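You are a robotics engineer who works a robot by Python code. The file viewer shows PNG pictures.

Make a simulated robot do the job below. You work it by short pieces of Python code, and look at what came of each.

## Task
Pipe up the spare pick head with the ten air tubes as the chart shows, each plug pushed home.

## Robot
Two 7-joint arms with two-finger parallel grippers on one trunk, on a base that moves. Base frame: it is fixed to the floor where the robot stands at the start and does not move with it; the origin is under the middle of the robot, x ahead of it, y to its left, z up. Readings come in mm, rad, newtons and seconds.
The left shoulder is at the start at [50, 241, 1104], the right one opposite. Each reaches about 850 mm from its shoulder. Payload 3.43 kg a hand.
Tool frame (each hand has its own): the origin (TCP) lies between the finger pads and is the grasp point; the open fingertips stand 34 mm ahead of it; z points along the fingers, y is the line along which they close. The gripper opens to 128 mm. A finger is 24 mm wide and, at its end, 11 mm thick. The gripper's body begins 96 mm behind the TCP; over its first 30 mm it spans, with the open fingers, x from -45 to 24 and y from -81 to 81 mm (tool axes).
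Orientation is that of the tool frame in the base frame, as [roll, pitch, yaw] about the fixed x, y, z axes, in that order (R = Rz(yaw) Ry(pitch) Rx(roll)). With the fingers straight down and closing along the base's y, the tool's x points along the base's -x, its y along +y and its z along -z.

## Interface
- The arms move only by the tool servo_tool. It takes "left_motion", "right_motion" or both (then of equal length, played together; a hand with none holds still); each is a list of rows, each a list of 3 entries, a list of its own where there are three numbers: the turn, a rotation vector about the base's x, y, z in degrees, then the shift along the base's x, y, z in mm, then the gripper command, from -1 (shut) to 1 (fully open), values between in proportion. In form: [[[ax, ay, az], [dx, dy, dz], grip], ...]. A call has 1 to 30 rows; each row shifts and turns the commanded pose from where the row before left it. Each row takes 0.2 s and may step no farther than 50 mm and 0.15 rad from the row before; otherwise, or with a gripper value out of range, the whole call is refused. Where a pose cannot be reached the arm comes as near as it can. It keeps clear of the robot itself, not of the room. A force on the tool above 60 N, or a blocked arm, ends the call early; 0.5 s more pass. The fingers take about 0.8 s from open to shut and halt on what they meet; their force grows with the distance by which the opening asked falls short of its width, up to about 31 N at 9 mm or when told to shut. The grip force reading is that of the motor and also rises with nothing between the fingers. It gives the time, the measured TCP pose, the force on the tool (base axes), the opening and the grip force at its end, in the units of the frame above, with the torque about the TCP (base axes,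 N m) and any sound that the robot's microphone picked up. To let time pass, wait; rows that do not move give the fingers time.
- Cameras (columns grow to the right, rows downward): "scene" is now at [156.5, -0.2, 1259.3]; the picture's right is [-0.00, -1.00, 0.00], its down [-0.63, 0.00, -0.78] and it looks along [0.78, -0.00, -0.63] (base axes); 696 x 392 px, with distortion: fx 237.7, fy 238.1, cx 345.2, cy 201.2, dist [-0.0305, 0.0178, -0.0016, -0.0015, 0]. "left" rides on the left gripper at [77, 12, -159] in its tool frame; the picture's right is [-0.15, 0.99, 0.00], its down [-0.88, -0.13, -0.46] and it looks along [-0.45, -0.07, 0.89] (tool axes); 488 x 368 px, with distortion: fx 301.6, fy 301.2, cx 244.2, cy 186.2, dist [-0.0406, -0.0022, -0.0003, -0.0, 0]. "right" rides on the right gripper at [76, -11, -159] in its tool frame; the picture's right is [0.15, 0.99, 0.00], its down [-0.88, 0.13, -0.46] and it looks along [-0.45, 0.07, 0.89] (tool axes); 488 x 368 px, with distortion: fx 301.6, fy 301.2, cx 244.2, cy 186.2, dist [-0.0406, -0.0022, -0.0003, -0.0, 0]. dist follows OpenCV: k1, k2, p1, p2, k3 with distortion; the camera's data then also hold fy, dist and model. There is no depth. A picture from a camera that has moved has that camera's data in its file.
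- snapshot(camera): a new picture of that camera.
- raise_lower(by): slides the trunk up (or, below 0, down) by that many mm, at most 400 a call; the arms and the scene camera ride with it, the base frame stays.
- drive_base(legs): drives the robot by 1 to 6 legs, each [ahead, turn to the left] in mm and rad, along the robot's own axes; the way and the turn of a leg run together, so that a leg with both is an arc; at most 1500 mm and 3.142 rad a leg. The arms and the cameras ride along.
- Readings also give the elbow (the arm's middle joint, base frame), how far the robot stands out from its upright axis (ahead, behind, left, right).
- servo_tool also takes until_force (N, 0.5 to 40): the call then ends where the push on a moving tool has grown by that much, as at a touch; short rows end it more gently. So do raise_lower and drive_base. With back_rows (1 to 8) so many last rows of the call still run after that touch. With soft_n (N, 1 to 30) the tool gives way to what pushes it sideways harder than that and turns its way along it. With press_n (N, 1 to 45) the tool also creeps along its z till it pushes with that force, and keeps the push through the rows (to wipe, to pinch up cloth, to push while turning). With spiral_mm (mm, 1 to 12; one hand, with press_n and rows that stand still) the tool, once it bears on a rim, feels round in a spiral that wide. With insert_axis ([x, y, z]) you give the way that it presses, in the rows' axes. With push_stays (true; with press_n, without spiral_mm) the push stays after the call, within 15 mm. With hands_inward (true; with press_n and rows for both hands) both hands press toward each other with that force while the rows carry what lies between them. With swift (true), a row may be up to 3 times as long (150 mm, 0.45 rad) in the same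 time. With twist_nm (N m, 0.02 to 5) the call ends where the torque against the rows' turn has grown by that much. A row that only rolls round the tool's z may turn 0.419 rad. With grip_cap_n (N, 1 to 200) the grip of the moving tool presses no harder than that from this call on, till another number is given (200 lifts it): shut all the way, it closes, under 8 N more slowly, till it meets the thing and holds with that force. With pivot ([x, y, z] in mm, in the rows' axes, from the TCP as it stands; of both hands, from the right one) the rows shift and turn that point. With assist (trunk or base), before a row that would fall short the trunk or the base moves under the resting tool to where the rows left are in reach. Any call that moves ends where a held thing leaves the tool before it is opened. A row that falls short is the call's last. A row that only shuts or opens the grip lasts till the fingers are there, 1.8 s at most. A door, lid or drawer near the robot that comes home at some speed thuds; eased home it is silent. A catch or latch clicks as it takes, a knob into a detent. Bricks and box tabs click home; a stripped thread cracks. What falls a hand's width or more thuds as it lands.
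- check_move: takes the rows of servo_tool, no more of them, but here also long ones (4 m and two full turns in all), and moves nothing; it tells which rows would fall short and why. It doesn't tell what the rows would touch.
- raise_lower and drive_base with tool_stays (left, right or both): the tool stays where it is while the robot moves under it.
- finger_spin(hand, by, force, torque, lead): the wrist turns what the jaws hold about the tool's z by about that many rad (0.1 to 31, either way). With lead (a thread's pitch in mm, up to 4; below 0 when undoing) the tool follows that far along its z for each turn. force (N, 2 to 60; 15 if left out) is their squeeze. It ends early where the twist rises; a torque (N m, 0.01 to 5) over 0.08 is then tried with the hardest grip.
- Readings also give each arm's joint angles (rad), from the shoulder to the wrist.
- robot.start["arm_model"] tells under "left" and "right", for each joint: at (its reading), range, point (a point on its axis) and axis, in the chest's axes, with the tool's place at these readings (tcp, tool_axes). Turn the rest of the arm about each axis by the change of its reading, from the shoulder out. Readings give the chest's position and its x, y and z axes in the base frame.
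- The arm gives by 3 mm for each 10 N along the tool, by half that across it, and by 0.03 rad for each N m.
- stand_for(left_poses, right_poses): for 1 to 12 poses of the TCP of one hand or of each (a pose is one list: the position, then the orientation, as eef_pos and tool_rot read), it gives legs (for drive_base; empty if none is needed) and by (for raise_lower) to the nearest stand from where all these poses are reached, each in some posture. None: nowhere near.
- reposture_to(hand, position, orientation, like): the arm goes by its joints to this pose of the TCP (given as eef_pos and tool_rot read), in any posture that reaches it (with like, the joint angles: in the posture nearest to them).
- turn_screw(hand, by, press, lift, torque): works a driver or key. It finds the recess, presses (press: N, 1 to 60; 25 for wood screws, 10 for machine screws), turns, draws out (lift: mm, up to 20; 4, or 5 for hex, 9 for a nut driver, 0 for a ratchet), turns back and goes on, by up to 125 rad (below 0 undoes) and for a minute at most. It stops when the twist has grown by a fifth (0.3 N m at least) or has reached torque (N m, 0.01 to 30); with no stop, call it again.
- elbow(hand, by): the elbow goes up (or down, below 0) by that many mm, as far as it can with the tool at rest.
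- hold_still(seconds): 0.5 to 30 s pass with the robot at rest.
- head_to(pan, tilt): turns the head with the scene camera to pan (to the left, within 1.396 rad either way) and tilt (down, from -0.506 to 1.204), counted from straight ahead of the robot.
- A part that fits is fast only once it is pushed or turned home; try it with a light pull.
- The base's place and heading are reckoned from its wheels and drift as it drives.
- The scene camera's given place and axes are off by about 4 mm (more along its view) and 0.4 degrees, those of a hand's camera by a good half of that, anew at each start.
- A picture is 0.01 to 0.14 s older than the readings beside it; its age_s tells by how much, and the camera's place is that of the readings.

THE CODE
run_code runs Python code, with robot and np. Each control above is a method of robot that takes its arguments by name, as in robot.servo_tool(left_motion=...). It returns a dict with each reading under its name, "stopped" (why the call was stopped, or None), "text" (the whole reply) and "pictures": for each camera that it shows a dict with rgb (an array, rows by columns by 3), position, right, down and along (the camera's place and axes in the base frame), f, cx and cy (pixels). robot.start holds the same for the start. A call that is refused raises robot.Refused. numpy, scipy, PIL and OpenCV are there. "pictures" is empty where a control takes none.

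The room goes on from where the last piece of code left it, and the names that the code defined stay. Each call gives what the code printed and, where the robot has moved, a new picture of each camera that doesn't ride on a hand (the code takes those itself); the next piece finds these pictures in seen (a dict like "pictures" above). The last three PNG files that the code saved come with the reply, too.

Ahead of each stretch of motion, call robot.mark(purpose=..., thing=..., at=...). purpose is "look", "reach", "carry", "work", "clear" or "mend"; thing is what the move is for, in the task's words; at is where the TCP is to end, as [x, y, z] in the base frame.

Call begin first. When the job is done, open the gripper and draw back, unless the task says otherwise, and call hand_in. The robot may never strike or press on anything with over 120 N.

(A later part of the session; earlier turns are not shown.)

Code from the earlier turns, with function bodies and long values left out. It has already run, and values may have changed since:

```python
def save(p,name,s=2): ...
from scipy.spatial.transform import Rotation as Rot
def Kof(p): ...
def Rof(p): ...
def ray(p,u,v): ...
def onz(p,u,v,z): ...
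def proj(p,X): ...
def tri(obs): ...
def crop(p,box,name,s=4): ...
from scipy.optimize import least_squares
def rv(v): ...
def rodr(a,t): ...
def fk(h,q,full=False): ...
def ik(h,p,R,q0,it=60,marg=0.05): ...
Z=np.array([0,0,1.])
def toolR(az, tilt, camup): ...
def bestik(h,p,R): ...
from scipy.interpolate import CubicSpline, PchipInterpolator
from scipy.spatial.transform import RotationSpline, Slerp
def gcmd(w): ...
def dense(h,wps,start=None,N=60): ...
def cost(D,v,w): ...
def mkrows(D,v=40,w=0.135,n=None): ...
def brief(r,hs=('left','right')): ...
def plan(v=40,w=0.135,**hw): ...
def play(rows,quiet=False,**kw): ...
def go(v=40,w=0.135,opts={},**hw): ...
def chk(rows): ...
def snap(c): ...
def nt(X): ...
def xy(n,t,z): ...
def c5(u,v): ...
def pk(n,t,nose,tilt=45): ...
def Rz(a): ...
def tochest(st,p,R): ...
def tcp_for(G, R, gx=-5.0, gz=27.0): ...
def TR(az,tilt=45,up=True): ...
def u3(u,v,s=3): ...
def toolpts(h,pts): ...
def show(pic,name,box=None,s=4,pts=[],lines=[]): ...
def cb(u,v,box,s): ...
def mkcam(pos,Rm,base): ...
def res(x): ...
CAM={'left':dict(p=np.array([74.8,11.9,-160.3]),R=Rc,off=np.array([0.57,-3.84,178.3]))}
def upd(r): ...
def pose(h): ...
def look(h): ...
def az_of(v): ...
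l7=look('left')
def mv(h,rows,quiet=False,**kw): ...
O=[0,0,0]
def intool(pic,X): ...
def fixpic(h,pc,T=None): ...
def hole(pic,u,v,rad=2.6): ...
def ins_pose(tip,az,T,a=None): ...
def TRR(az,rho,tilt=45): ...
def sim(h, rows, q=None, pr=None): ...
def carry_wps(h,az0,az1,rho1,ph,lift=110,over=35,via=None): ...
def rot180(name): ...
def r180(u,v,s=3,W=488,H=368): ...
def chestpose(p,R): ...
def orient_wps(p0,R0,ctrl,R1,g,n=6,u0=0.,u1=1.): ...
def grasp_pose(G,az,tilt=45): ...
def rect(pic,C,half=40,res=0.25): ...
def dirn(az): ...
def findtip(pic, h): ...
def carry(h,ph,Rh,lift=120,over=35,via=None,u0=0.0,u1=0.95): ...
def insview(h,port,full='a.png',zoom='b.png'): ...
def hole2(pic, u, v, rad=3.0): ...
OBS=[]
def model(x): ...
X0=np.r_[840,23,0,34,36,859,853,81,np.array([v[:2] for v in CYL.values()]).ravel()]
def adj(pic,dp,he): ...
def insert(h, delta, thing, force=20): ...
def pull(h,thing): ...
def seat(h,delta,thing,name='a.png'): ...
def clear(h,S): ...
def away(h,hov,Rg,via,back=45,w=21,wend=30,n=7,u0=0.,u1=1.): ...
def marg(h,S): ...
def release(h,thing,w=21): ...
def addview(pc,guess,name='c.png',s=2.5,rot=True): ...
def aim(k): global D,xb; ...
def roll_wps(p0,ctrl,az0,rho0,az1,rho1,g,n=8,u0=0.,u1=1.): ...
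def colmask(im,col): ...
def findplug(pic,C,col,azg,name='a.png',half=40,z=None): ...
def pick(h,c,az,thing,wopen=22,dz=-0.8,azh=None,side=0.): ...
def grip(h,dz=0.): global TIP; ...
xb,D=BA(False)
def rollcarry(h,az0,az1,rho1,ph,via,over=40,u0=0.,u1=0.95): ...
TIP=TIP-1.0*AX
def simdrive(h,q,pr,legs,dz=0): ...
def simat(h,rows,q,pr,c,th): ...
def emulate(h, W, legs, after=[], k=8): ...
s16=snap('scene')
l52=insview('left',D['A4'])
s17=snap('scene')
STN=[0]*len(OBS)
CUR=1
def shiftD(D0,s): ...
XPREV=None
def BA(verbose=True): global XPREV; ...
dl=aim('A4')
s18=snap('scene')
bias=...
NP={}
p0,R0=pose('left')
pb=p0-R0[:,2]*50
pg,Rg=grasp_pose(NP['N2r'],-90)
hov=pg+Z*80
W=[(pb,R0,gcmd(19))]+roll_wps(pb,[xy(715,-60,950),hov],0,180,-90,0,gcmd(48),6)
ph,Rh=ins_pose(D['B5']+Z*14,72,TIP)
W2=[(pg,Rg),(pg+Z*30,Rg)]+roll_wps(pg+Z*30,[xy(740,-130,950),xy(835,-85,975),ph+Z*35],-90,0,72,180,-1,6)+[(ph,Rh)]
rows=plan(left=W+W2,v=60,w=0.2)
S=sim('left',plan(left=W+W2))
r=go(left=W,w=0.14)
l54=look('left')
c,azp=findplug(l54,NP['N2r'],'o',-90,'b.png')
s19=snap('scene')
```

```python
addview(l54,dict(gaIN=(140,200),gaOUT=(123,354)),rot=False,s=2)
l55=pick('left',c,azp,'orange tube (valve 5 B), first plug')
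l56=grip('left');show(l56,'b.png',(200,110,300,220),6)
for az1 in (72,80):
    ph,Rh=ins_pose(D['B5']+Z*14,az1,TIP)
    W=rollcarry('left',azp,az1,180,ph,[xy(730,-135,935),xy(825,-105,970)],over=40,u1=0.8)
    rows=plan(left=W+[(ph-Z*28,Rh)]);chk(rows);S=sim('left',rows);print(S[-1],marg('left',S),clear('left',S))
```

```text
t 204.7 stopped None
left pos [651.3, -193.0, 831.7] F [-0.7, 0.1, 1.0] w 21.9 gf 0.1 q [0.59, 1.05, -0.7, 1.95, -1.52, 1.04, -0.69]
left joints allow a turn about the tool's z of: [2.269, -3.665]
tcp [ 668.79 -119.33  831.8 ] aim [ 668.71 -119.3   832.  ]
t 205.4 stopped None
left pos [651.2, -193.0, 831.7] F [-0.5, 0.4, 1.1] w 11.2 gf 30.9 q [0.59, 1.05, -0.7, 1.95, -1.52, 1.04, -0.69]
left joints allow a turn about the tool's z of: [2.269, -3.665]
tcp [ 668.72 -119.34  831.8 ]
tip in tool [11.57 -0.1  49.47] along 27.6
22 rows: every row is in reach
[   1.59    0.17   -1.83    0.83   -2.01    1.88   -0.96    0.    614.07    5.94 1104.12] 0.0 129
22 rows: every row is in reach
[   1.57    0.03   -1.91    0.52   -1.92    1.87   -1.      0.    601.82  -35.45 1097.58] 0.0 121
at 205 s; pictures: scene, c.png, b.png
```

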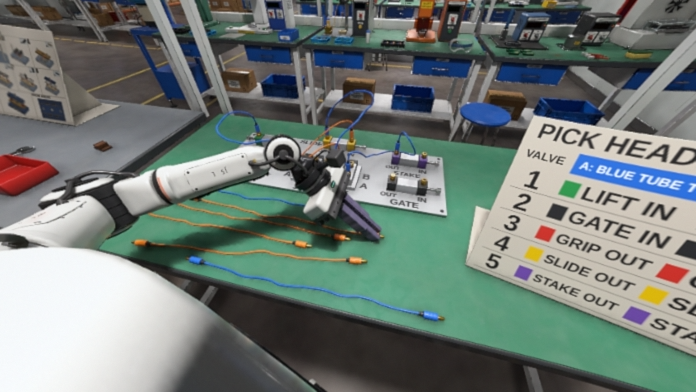

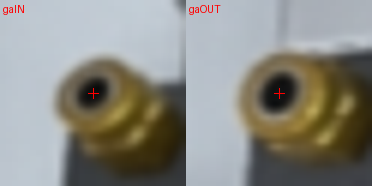

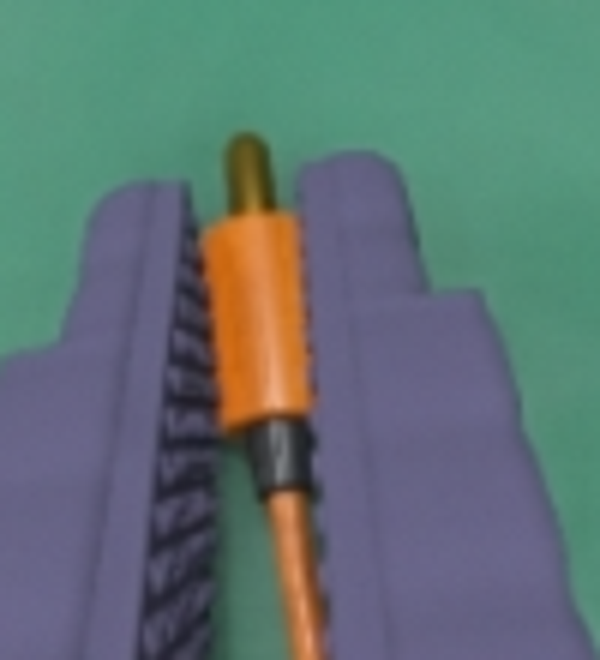

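```python
ph,Rh=ins_pose(D['B5']+Z*14,76,TIP)
W=rollcarry('left',azp,76,180,ph,[xy(725,-115,935),xy(810,-85,980)],over=52,u1=0.85)
rows=plan(left=W,w=0.14);t=chk(rows)['text'];assert 'every row' in t
robot.mark(purpose='carry',thing='orange tube plug to valve 5 B',at=[float(x) for x in ph])
r=play(rows)
l57=insview('left',D['B5'])
s20=snap('scene');show(s20,'c.png',(120,60,460,290),4)
```

```text
21 rows: every row is in reach
t 210.0 stopped None
left pos [837.4, -164.5, 915.2] F [-0.5, -1.3, 0.8] w 11.2 gf 31.3 q [1.66, 0.1, -1.96, 0.7, -1.85, 1.87, -0.99]
left joints allow a turn about the tool's z of: [1.92, -4.014]
dis [ 1.65  0.23 -0.04] tip [857.47 -43.69 871.16] port [857.61 -42.68 858.42]
at 210 s; pictures: scene, a.png, b.png, c.png
```

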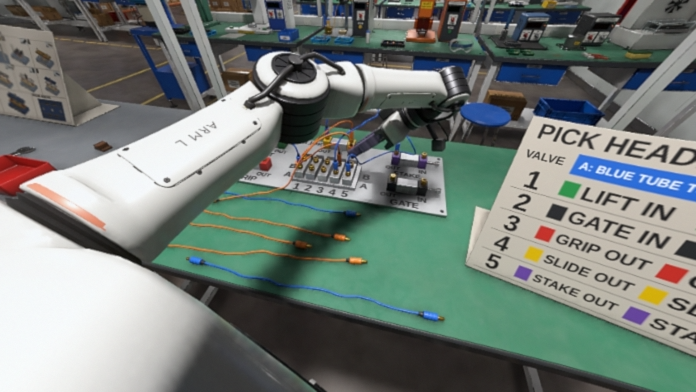

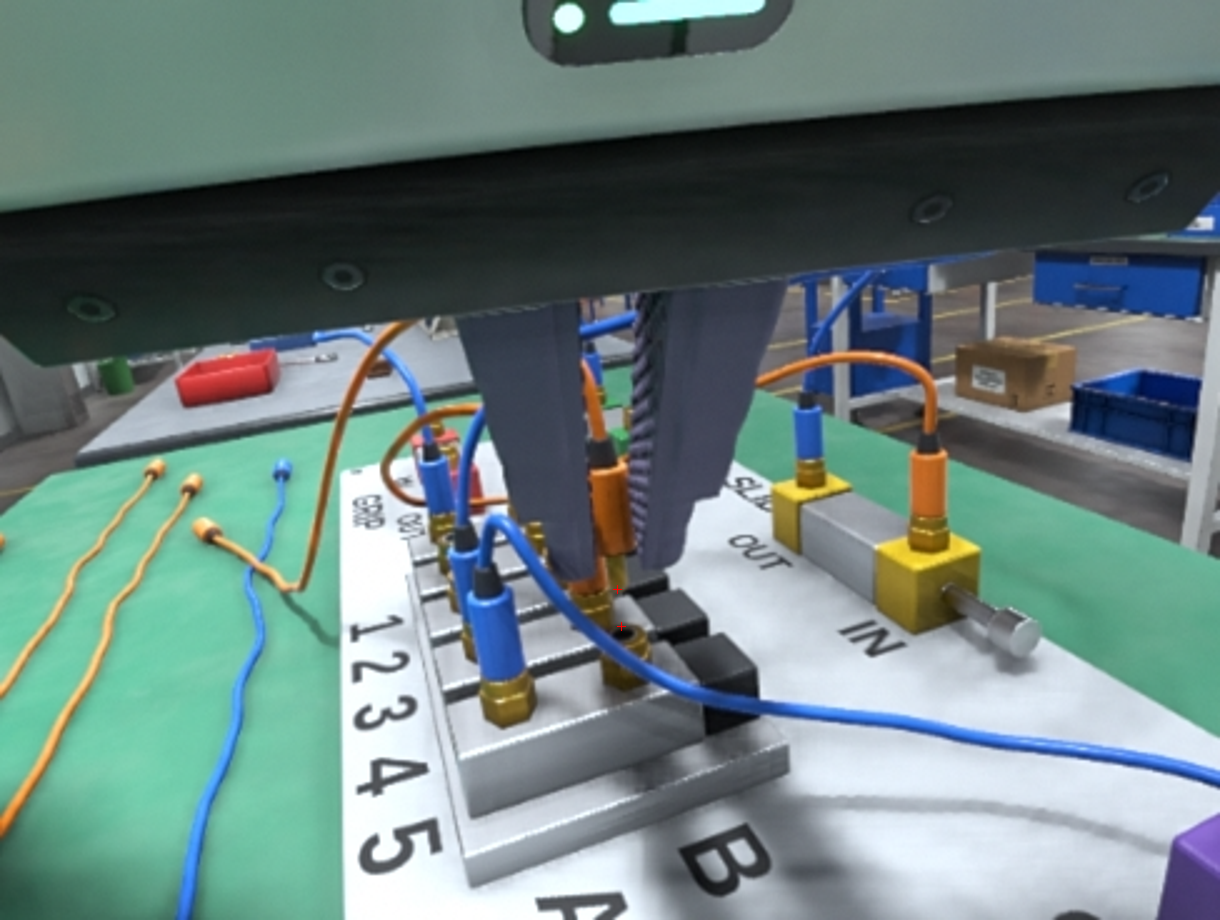

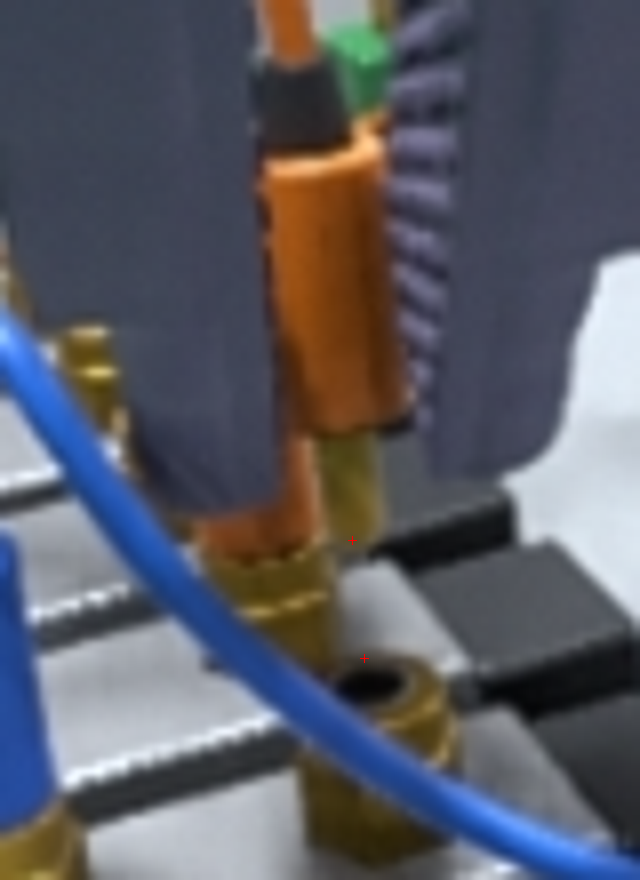

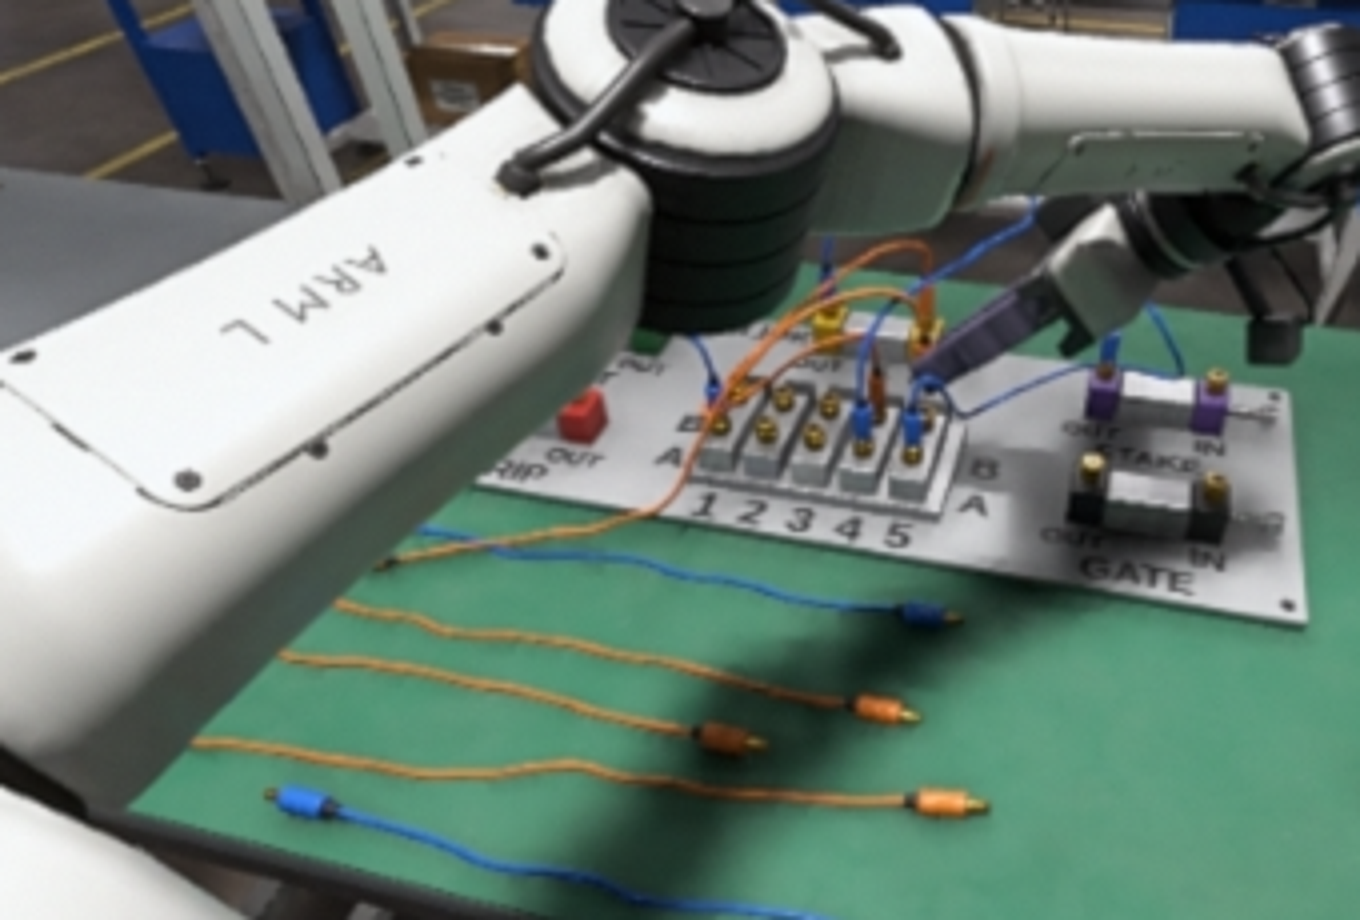

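```python
addview(l57,dict(B5=(623,636)))
OBS[-1][1]['B5']=cb(639-373,879-684,(205,90),8)
ex=dict(A5=(504,679),slIN=(929,517),slOUT=(811,459))
for k,a in ex.items(): OBS[-1][1][k]=r180(*a,2.5)
dl=aim('B5')
pa=adj(l57,xb[-6:],xb[18:24])
show(pa,'a.png',(80,70,330,210),6,pts=[D[k] for k in ('B5','A5','A4','B4','slIN','slOUT','A1')]);rot180('a.png')
```

```text
stand shift [ 0.82 -0.62 -0.01]
grid [840.37  24.95  -0.02  33.97  36.08 858.28 854.29  80.23] view [0.52 0.84 2.1 ] [ 0.05 -0.04  0.09] px [2.25 2.18 0.41 0.32] hole - tip [  0.49  -0.41 -13.63]
at 210 s; pictures: c.png, a.png
```

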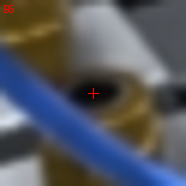

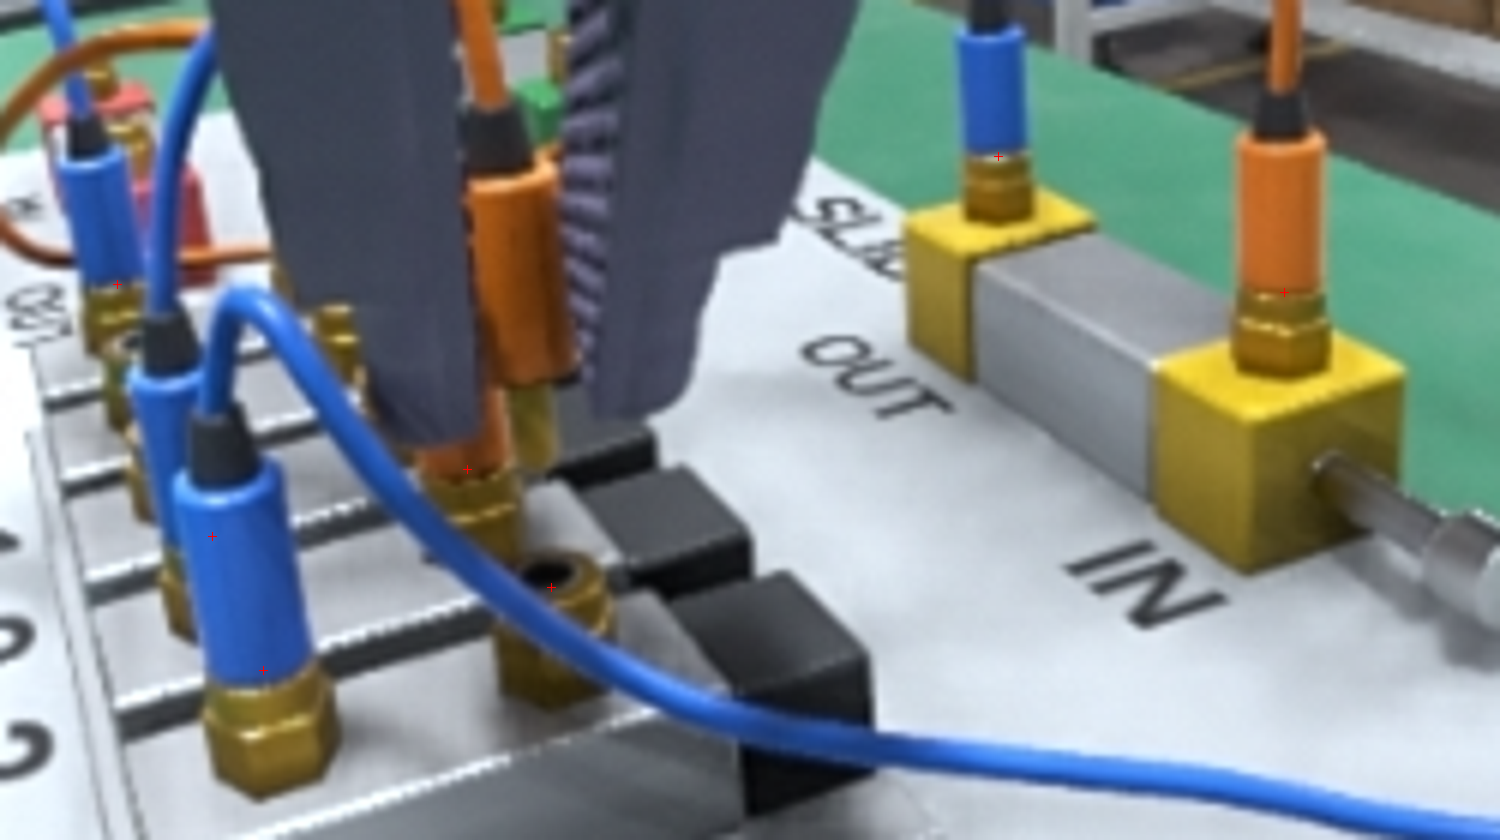

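```python
for k in ex: OBS[-1][1].pop(k)
dl=aim('B5')
assert np.linalg.norm(dl[:2])<4
l58=seat('left',dl,'orange plug in valve 5 B')
```

```text
stand shift [ 0.86 -0.17  0.08]
grid [840.36  24.92  -0.02  33.99  36.07 858.31 854.41  80.22] view [0.19 0.41 0.8 ] [ 0.03 -0.01 -0.  ] px [0.12] hole - tip [  0.51  -0.33 -13.74]
F [0.2, 0.1, 1.0] None
t 215.5 stopped stopped in row 2 (left hand): it sank and bears again, or is held from two sides; the commanded pose is now the measured one
left pos [837.2, -166.5, 883.9] F [-2.1, -0.3, 2.8] w 11.2 gf 31.6 q [1.56, -0.03, -2.03, 0.49, -1.91, 1.86, -1.02]
left joints allow a turn about the tool's z of: [1.92, -4.014] | the left tool went since the first touch: [-0.1, -2.8, -11.8] | heard: snap | stopped in row 2 (left hand): it sank and bears again, or is held from two sides; the commanded pose is now the measured one
tip [857.63 -40.67 843.65] tilt [ 5.8  -1.84  1.2 ]
pull F [-3.1, 0.8, -1.9] rose -0.0 None []
at 216 s; pictures: scene, a.png
```

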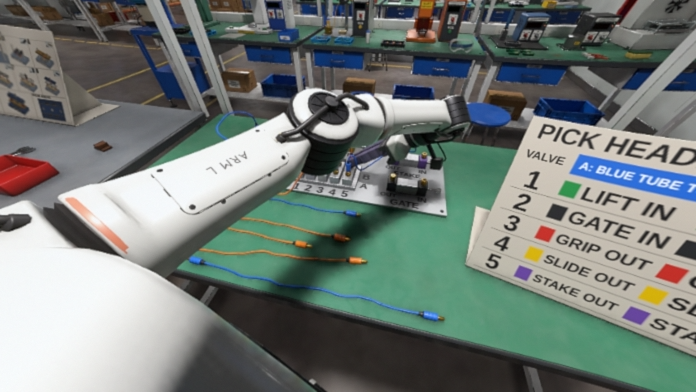

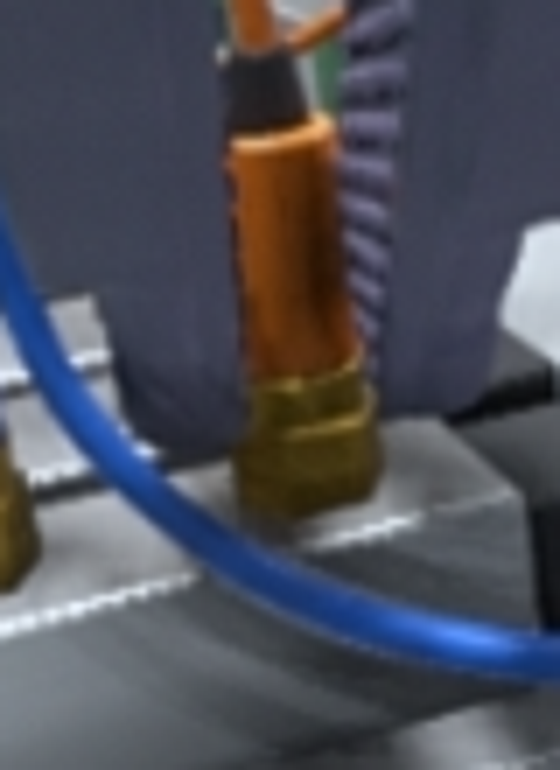

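```python
r=mv('left',[(O,[0,0,1.5],-1)]*2,until_force=6);l59=look('left');print(l59['tool'][0][2]-l58['tool'][0][2])
show(l59,'a.png',(205,90,285,200),6);rot180('a.png')
e1=onz(l57,*r180(205,530,2.5),806);e2=onz(l57,*r180(250,560,2.5),803);print(nt(e1),nt(e2),az_of(e1-e2))
e3=onz(s20,*cb(385,565,(120,60),4),806)+bias;e4=onz(s20,*cb(470,548,(120,60),4),804)+bias;print(nt(e3),az_of(e3-e4))
```

```text
t 217.1 stopped None
left pos [837.7, -166.2, 884.4] F [-2.7, 0.3, -8.0] w 11.2 gf 31.2 q [1.56, -0.02, -2.02, 0.49, -1.9, 1.86, -1.03]
left joints allow a turn about the tool's z of: [1.92, -4.014]
0.4869104999999081
[687.63 285.85 806.  ] [719.87 222.26 803.  ] 116.8865822066221
[690.29 283.88 806.  ] 122.5199495333904
at 217 s; pictures: scene, a.png
```

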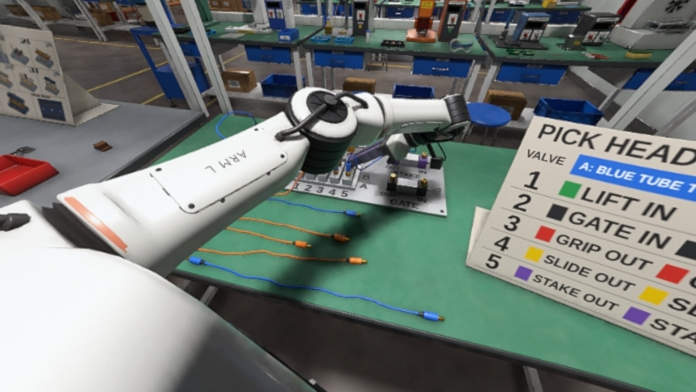

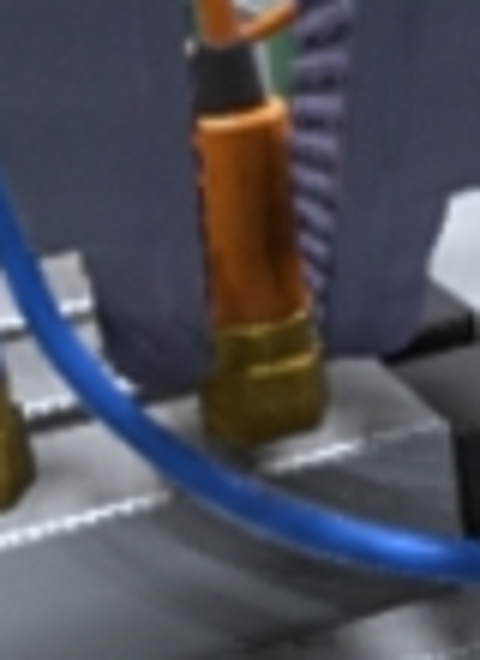

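```python
def pull(h,thing):
    p0,R0=pose(h);robot.mark(purpose='work',thing='light pull: '+thing,at=[float(x) for x in p0+Z*3])
    r=mv(h,[(O,[0,0,1.8],-1)]*4,until_force=9,quiet=True);pc=look(h)
    print('pull F',r[h+'_contact_force'],'rose',round(pc['tool'][0][2]-p0[2],1),r['stopped'],[x for x in r['text'].split('\n') if 'heard' in x]);return r,pc
def rowsof(h,seq):
    p,R=pose(h);rows=[]
    for w in seq:
        rows.append([list(map(float,np.degrees(Rot.from_matrix(w[1]@R.T).as_rotvec()))),list(map(float,w[0]-p)),-1]);p,R=w[0],w[1]
    return {h:rows}
p0,R0=pose('left');pb=p0-R0[:,2]*28+Z*8
est=xy(688,290,806)
pg,Rg=grasp_pose(est,112);hov=pg+Z*85
W=[(pb,R0,gcmd(19))]+roll_wps(pb,[xy(790,-105,950),xy(690,-40,975),xy(665,130,985),hov],76,180,112,0,gcmd(48),9,u0=0.15)
rows=plan(left=W+[(pg,Rg)],w=0.145);S=sim('left',rows);print(S[::3],marg('left',S),clear('left',S))
for az1 in (-45,-30):
    ph,Rh=ins_pose(D['stIN']+Z*14,az1,TIP)
    W2=[(pg,Rg),(pg+Z*30,Rg)]+orient_wps(pg+Z*30,Rg,[xy(660,150,960),xy(690,-80,1010),xy(850,-210,1010),ph+Z*40],Rh,-1,8)+[(ph-Z*28,Rh)]
    chk(rowsof('left',W+W2));S=sim('left',plan(left=W+W2));print(S[-1],clear('left',S))
```

```text
[[   1.56   -0.1    -2.02    0.37   -1.9     1.87   -1.1     0.    585.75  -70.83 1093.43]
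 [   1.82    0.15   -1.96    1.1    -1.64    2.01   -0.52   10.81  605.78    3.44 1172.96]
 [   1.97    0.25   -2.06    1.42   -1.41    2.01    0.1     1.34  599.45   39.56 1214.75]
 [   2.04    0.37   -2.1     1.59   -1.34    2.01    0.57    0.    595.52   79.52 1229.17]
 [   2.11    0.5    -2.17    1.7    -1.32    2.      0.98    0.    587.1   122.64 1238.32]
 [   2.19    0.65   -2.25    1.8    -1.34    1.99    1.35    0.    571.62  171.04 1242.84]
 [   2.27    0.8    -2.35    1.85   -1.39    2.      1.69    0.    551.99  215.19 1240.31]
 [   2.33    0.92   -2.44    1.85   -1.46    2.      2.02    0.    535.08  248.73 1229.76]
 [   2.32    1.01   -2.52    1.78   -1.55    1.96    2.32    0.    525.89  270.59 1212.17]
 [   2.26    1.06   -2.57    1.64   -1.63    1.89    2.6     0.    524.05  281.69 1193.29]
 [   2.01    1.01   -2.56    1.57   -1.65    1.69    2.73    0.    548.95  264.66 1163.18]] 0.0 103
21 rows: left hand would fall short: row 15, 16, 17, 18, 19 (row 15: joint 3, 7 at its end (1 is at the shoulder); short by 65.0 mm and 0.157 rad; another posture of the arm reaches the last pose; with assist the robot looks for a place from which the rows are in reach)
[   1.92    0.31   -2.56    1.11   -0.62    0.26    2.95    0.    609.17   61.13 1190.86] 103
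21 rows: left hand would fall short: row 14, 15, 16, 17, 18, 19, 20, 21 (row 14: joint 3, 7 at its end (1 is at the shoulder); short by 22.0 mm and 0.052 rad; another posture of the arm reaches the last pose; with assist the robot looks for a place from which the rows are in reach)
[   2.21    0.03   -2.57    1.39   -0.07    0.04    3.    362.4   555.77  -10.52 1276.32] 44
at 217 s; pictures: scene
```

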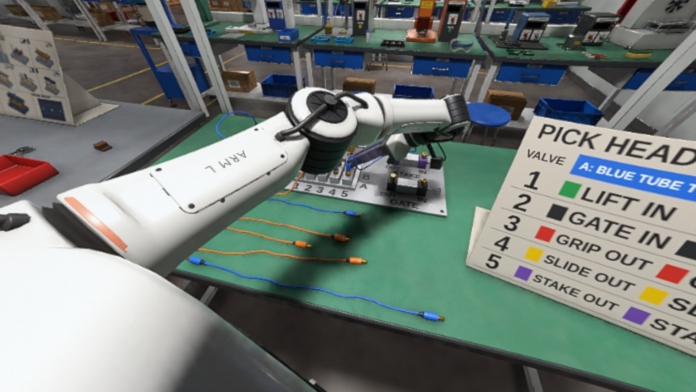

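```python
def multi_wps(p0,R0,ctrl,Rs,us,g,n=10):
    ctrl=np.array([p0]+list(ctrl));s=np.r_[0,np.cumsum(np.linalg.norm(np.diff(ctrl,axis=0),axis=1))];f=PchipInterpolator(s/s[-1],ctrl)
    S=Slerp([0]+list(us),Rot.from_matrix(np.array([R0]+list(Rs))))
    return [(f(u),S(min(u,us[-1])).as_matrix(),g) for u in np.linspace(0,1,n+1)[1:]]
for azm,az1 in ((-95,-45),(-95,-55),(-110,-50)):
    ph,Rh=ins_pose(D['stIN']+Z*14,az1,TIP)
    W2=[(pg,Rg),(pg+Z*30,Rg)]+multi_wps(pg+Z*30,Rg,[xy(670,150,950),xy(700,-80,1000),xy(850,-210,1010),ph+Z*40],[TR(azm,45,False),Rh],[.5,.95],-1,10)+[(ph-Z*28,Rh)]
    chk(rowsof('left',W+W2));S=sim('left',plan(left=W+W2));print(S[-16::3],clear('left',S))
```

```text
23 rows: every row is in reach
[[   2.44    1.34   -2.26    1.84   -1.1     1.51    2.42    0.    469.07  335.03 1161.53]
 [   2.31    1.33   -2.2     1.83   -0.84    1.19    2.2     0.    477.87  330.48 1156.98]
 [   2.28    1.09   -2.23    1.91   -0.9     0.75    2.58    0.    517.42  286.58 1197.3 ]
 [   2.23    0.71   -2.3     1.63   -0.96    0.54    2.96    0.    563.52  190.24 1243.02]
 [   2.1     0.37   -2.5     1.19   -0.68    0.42    2.99    0.    590.5    85.47 1239.68]
 [   1.91    0.32   -2.53    1.11   -0.68    0.27    2.99    0.    609.98   64.13 1188.43]] 103
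23 rows: every row is in reach
[[   2.43    1.34   -2.25    1.84   -1.09    1.51    2.42    0.    469.6   334.6  1162.05]
 [   2.31    1.32   -2.2     1.83   -0.83    1.19    2.2     0.    478.71  329.83 1157.45]
 [   2.25    1.08   -2.21    1.87   -0.84    0.78    2.49    0.    522.19  282.13 1196.65]
 [   2.16    0.73   -2.22    1.55   -0.83    0.62    2.71    0.    570.88  191.12 1227.83]
 [   1.94    0.49   -2.19    1.07   -0.78    0.61    2.74    0.    605.73  110.89 1195.48]
 [   1.74    0.45   -2.18    0.98   -0.78    0.49    2.67    0.    618.63   94.78 1142.41]] 103
23 rows: every row is in reach
[[   2.35    1.26   -2.23    1.74   -0.96    1.52    2.16    0.    486.9   320.32 1173.55]
 [   2.18    1.19   -2.14    1.65   -0.65    1.31    1.87    0.    508.81  304.33 1169.43]
 [   2.19    1.02   -2.17    1.75   -0.7     0.88    2.27    0.    535.09  268.22 1196.6 ]
 [   2.16    0.7    -2.25    1.51   -0.75    0.62    2.64    0.    572.51  183.39 1231.46]
 [   2.02    0.45   -2.33    1.13   -0.74    0.52    2.85    0.    599.93  103.06 1214.9 ]
 [   1.83    0.4    -2.35    1.05   -0.76    0.37    2.84    0.    615.6    84.4  1164.72]] 103
at 217 s; pictures: scene
```

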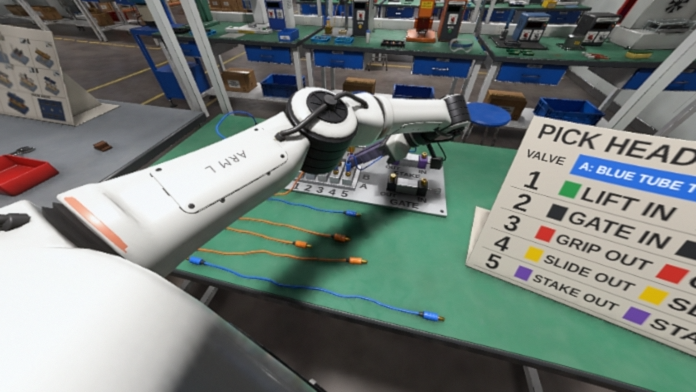

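```python
release('left','orange plug in valve 5 B',19)
robot.mark(purpose='reach',thing='orange tube (valve 5 B), second plug',at=[float(x) for x in pg])
r=go(left=W,w=0.14)
l60=look('left');print(l60['dis'],nt(l60['tool'][0]),nt(r['left_elbow']))
show(l60,'a.png',None,2)
s21=snap('scene');show(s21,'c.png',(120,60,460,290),4)
c,azp=findplug(l60,est,'o',115,'b.png')
```

```text
t 224.7 stopped None
left pos [719.6, 195.0, 923.8] F [-0.4, -0.7, 0.6] w 48.3 gf 0.0 q [2.21, 1.1, -2.48, 1.63, -1.67, 1.94, 2.64]
left joints allow a turn about the tool's z of: [5.585, -0.349]
[1.69 2.49 0.  ] [694.   275.54 923.8 ] [ 524.51  287.93 1180.6 ]
plug [682.63 295.99 806.  ] az 115.7 (collar 111.4) size 27.9 x 13.7
at 225 s; pictures: scene, a.png, c.png, b.png
```

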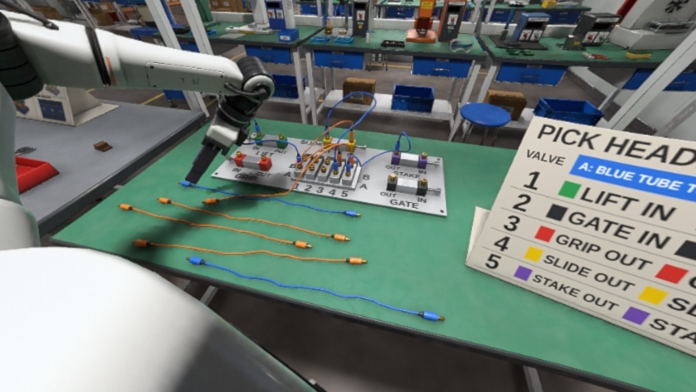

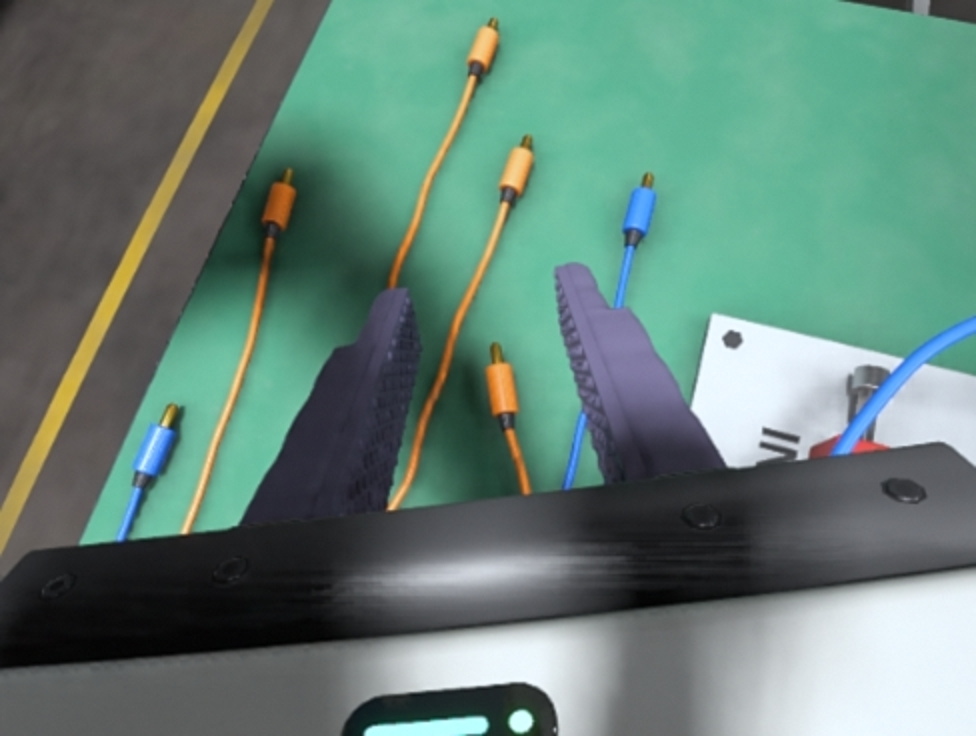

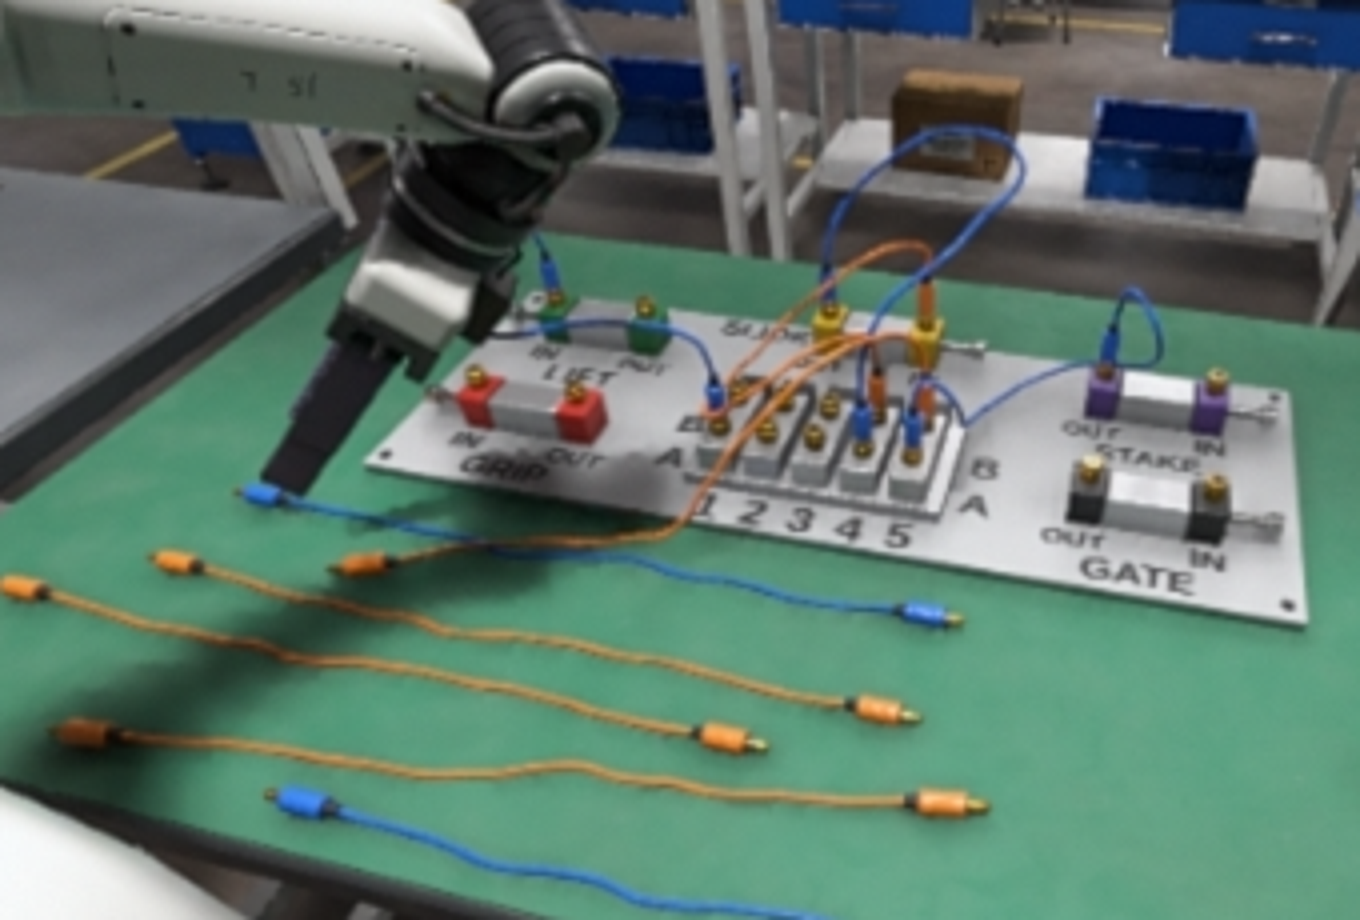

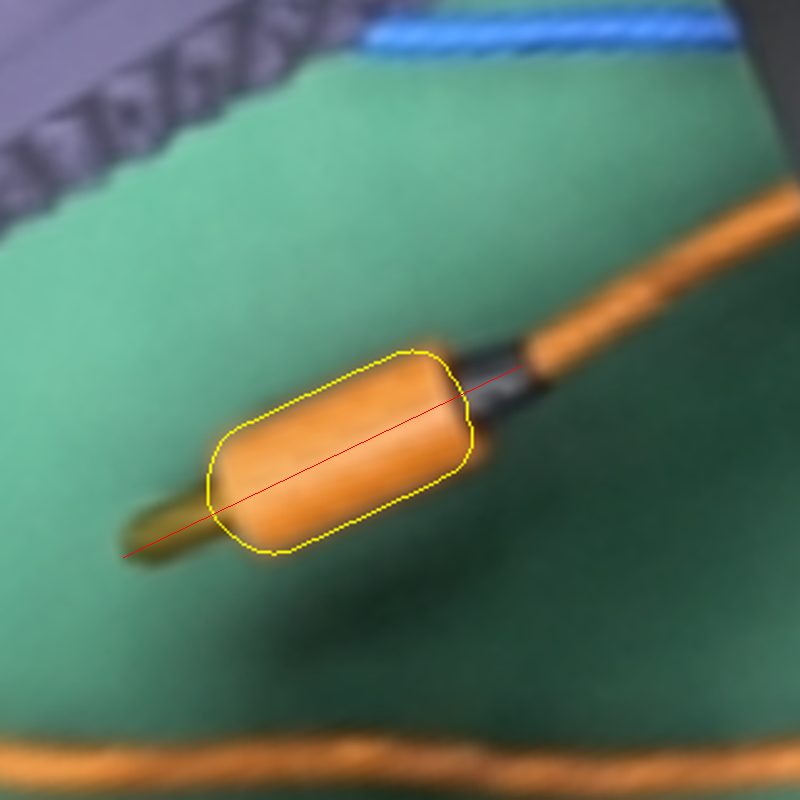

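```python
for k,a,col in (('N1l',(640,210),'b'),('N3l',(517,170),'o'),('N4l',(483,48),'o'),('N5l',(279,206),'o'),('N6l',(155,449),'b')):
    NP[k]=findplug(l60,onz(l60,*u3(*a,2),806),col,90,'x.png')[0]
import os;os.remove('x.png')
l61=pick('left',c,azp,'orange tube (valve 5 B), second plug',azh=112)
l62=grip('left');show(l62,'b.png',(200,110,300,220),5)
p0,R0=pose('left')
ph,Rh=ins_pose(D['stIN']+Z*14,-52,TIP)
W=[(p0+Z*30,R0,-1)]+multi_wps(p0+Z*30,R0,[xy(670,150,950),xy(700,-80,1005),xy(850,-215,1020),ph+Z*45],[TR(-95,45,False),Rh],[.5,.92],-1,10)+[(ph,Rh,-1)]
rows=plan(left=W,w=0.14);t=chk(rows)['text'];assert 'every row' in t
S=sim('left',rows);print(S[-1],clear('left',S))
robot.mark(purpose='carry',thing='orange tube plug to STAKE IN',at=[float(x) for x in ph])
r=play(rows)
l63=insview('left',D['stIN'])
s22=snap('scene');show(s22,'c.png',(120,60,460,290),4)
```

```text
plug [727.05 408.31 806.  ] az 89.4 (collar 89.5) size 27.3 x 14.1
plug [656.96 418.85 806.  ] az 90.4 (collar 91.2) size 29.0 x 14.1
plug [614.14 499.26 806.  ] az 92.9 (collar 91.5) size 30.2 x 14.9
plug [529.78 369.39 806.  ] az 102.7 (collar 99.5) size 26.9 x 15.7
plug [522.72 218.24 806.  ] az 88.5 (collar 90.2) size 27.1 x 10.4
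t 226.6 stopped None
left pos [716.2, 198.4, 832.2] F [-1.0, 0.1, 0.7] w 22.3 gf 0.0 q [1.84, 1.13, -2.27, 1.59, -1.79, 1.83, 2.71]
left joints allow a turn about the tool's z of: [5.585, -0.175]
tcp [690.64 277.52 832.22] aim [690.54 277.24 832.  ]
t 227.4 stopped None
left pos [716.3, 198.2, 832.2] F [-0.9, 0.6, 1.0] w 11.8 gf 30.6 q [1.84, 1.13, -2.27, 1.59, -1.79, 1.83, 2.71]
left joints allow a turn about the tool's z of: [5.585, -0.175]
tcp [690.74 277.37 832.21]
tip in tool [11.85  0.21 49.75] along 28.0
24 rows: every row is in reach
[   1.81    0.46   -2.16    1.04   -0.94    0.5     2.88    0.    615.49  100.68 1158.09] 217
t 232.6 stopped None
left pos [906.5, -325.0, 913.7] F [0.4, 0.6, -0.7] w 11.7 gf 31.0 q [1.82, 0.45, -2.21, 1.04, -0.87, 0.49, 2.85]
left joints allow a turn about the tool's z of: [5.934, -0.524]
dis [ 2.31 -1.68 -0.21] tip [ 954.93 -243.44  869.24] port [ 954.15 -242.03  854.41]
at 233 s; pictures: scene, a.png, b.png, c.png
```

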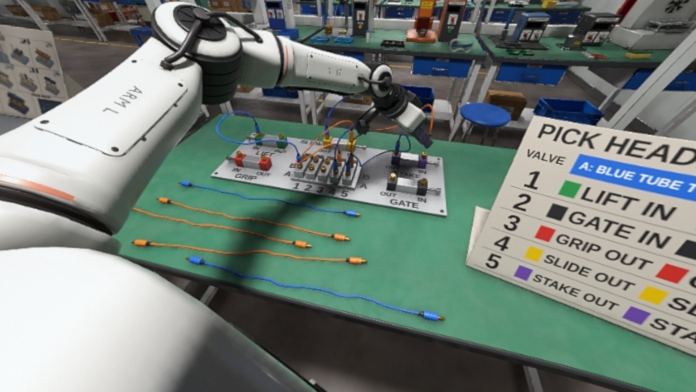

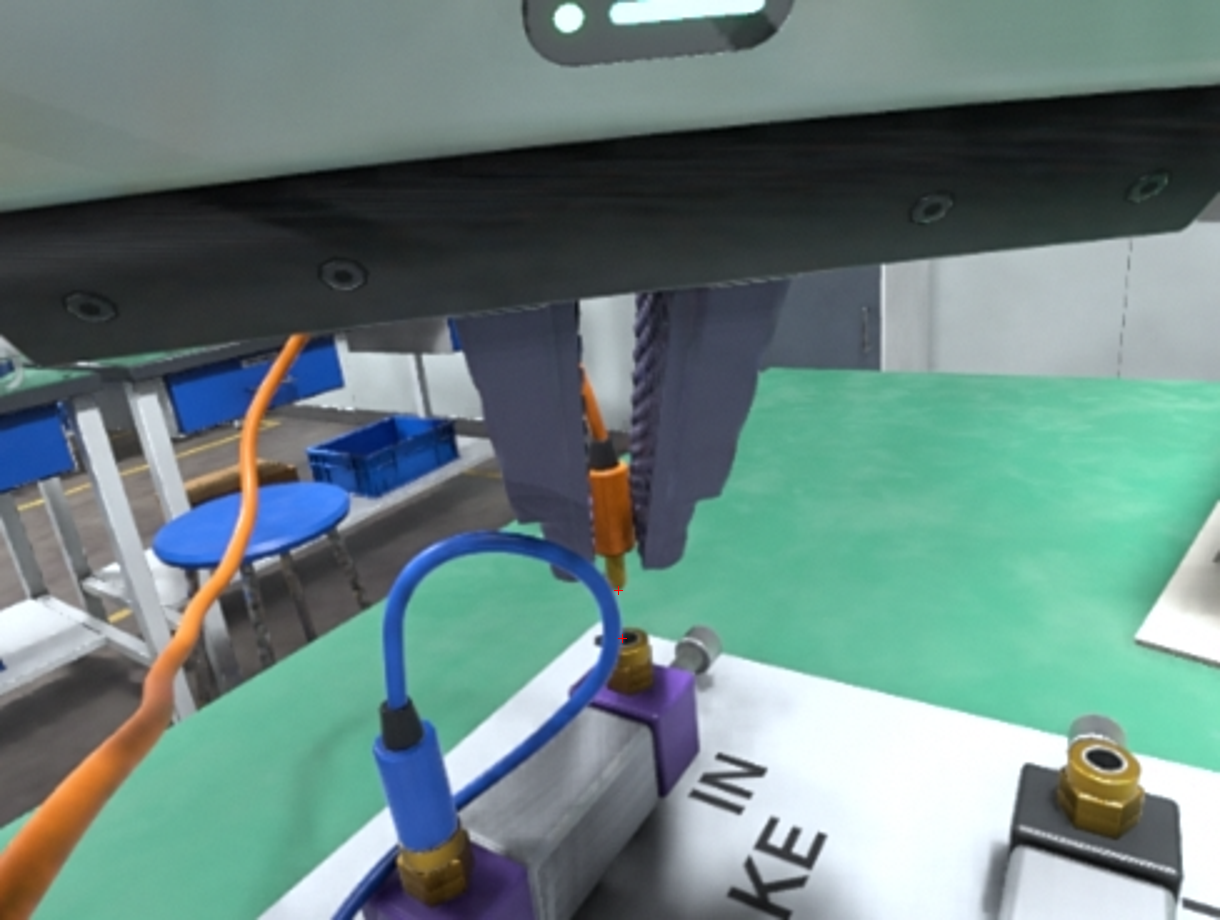

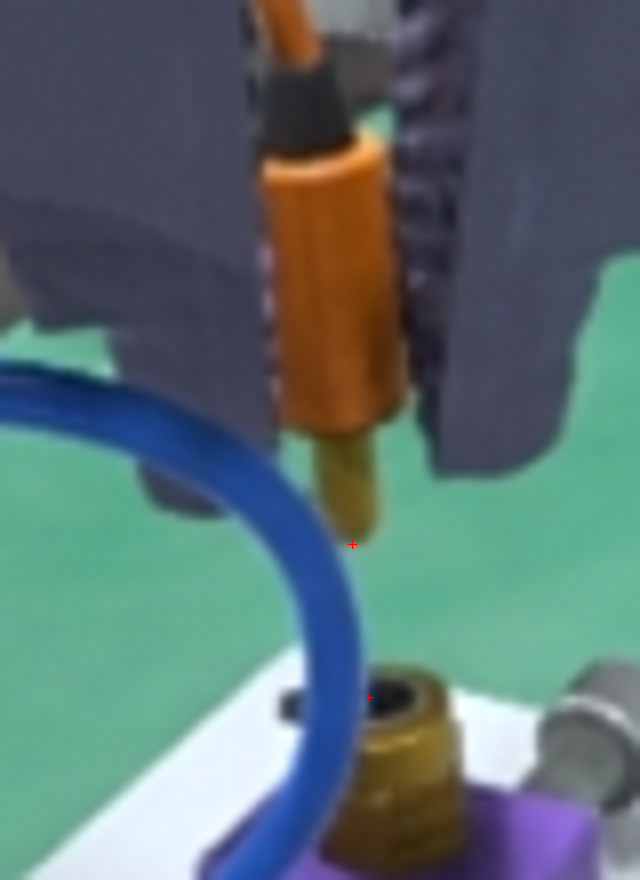

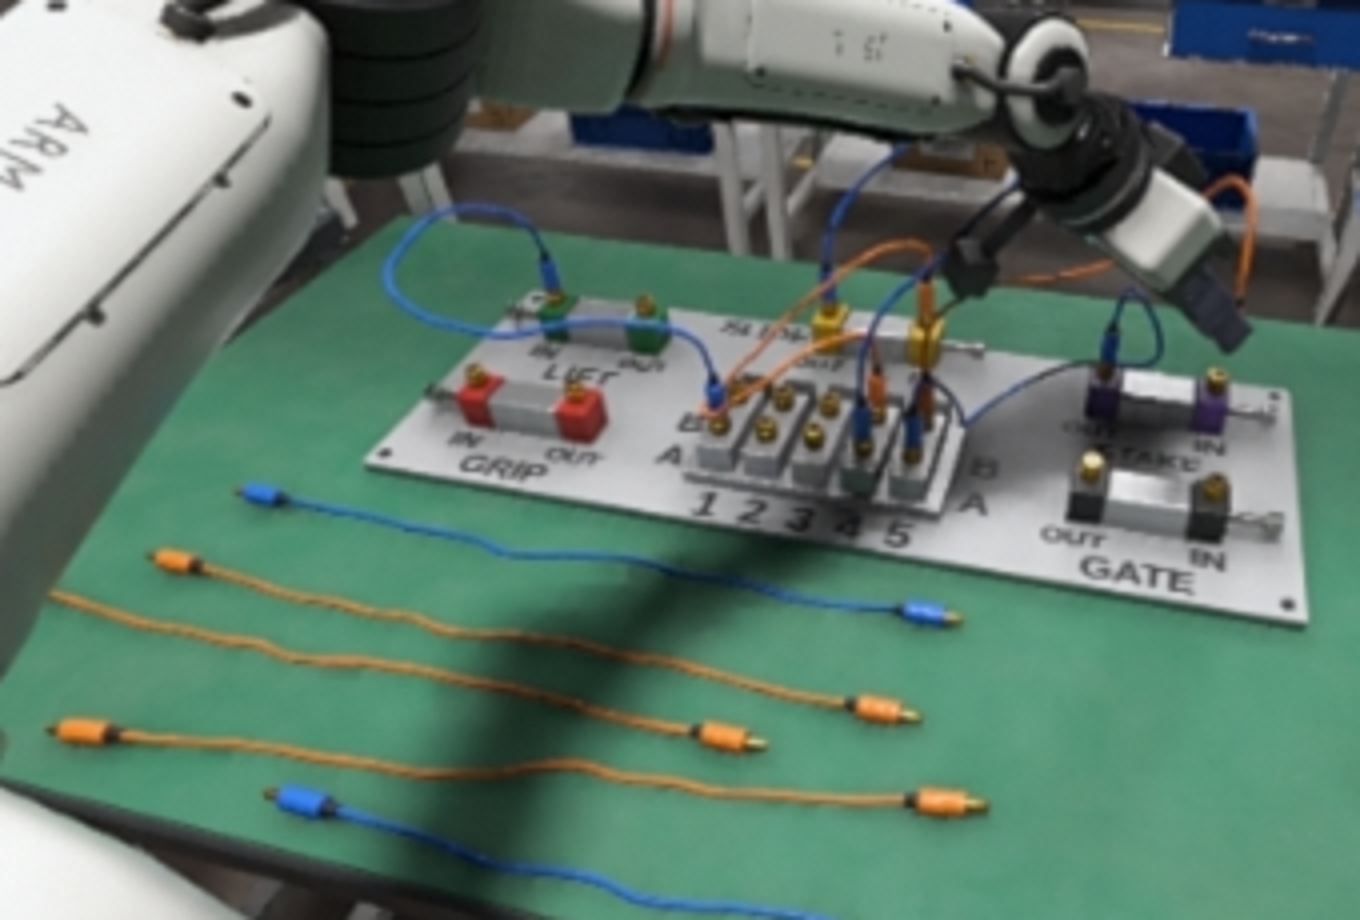

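```python
addview(l63,dict(gaIN=(1104,760)))
OBS[-1][1]['stIN']=cb(639-382,879-698,(205,90),8)
dl=aim('stIN')
assert np.linalg.norm(dl[:2])<4
l64=seat('left',dl,'orange plug in STAKE IN')
```

```text
stand shift [ 0.84 -0.76 -0.02]
grid [840.4   24.97  -0.02  33.98  36.07 858.37 854.45  80.24] view [ 0.09  0.63 -0.03] [0.03 0.04 0.04] px [0.08 0.15] hole - tip [ -1.41  -0.37 -14.7 ]
F [-0.1, 0.2, 0.2] None
t 237.1 stopped stopped in row 2 (left hand): it sank and bears again, or is held from two sides; the commanded pose is now the measured one
left pos [904.3, -323.9, 882.0] F [-2.8, 2.2, 4.3] w 11.7 gf 31.0 q [1.77, 0.48, -2.23, 1.1, -0.9, 0.33, 2.85]
left joints allow a turn about the tool's z of: [5.934, -0.698] | the left tool went since the first touch: [-0.9, 1.1, -9.9] | heard: snap | stopped in row 2 (left hand): it sank and bears again, or is held from two sides; the commanded pose is now the measured one
tip [ 954.97 -243.78  839.01] tilt [-2.81 -2.43  0.28]
pull F [-2.3, 2.3, -7.0] rose 0.5 None []
at 238 s; pictures: scene, c.png, a.png
```

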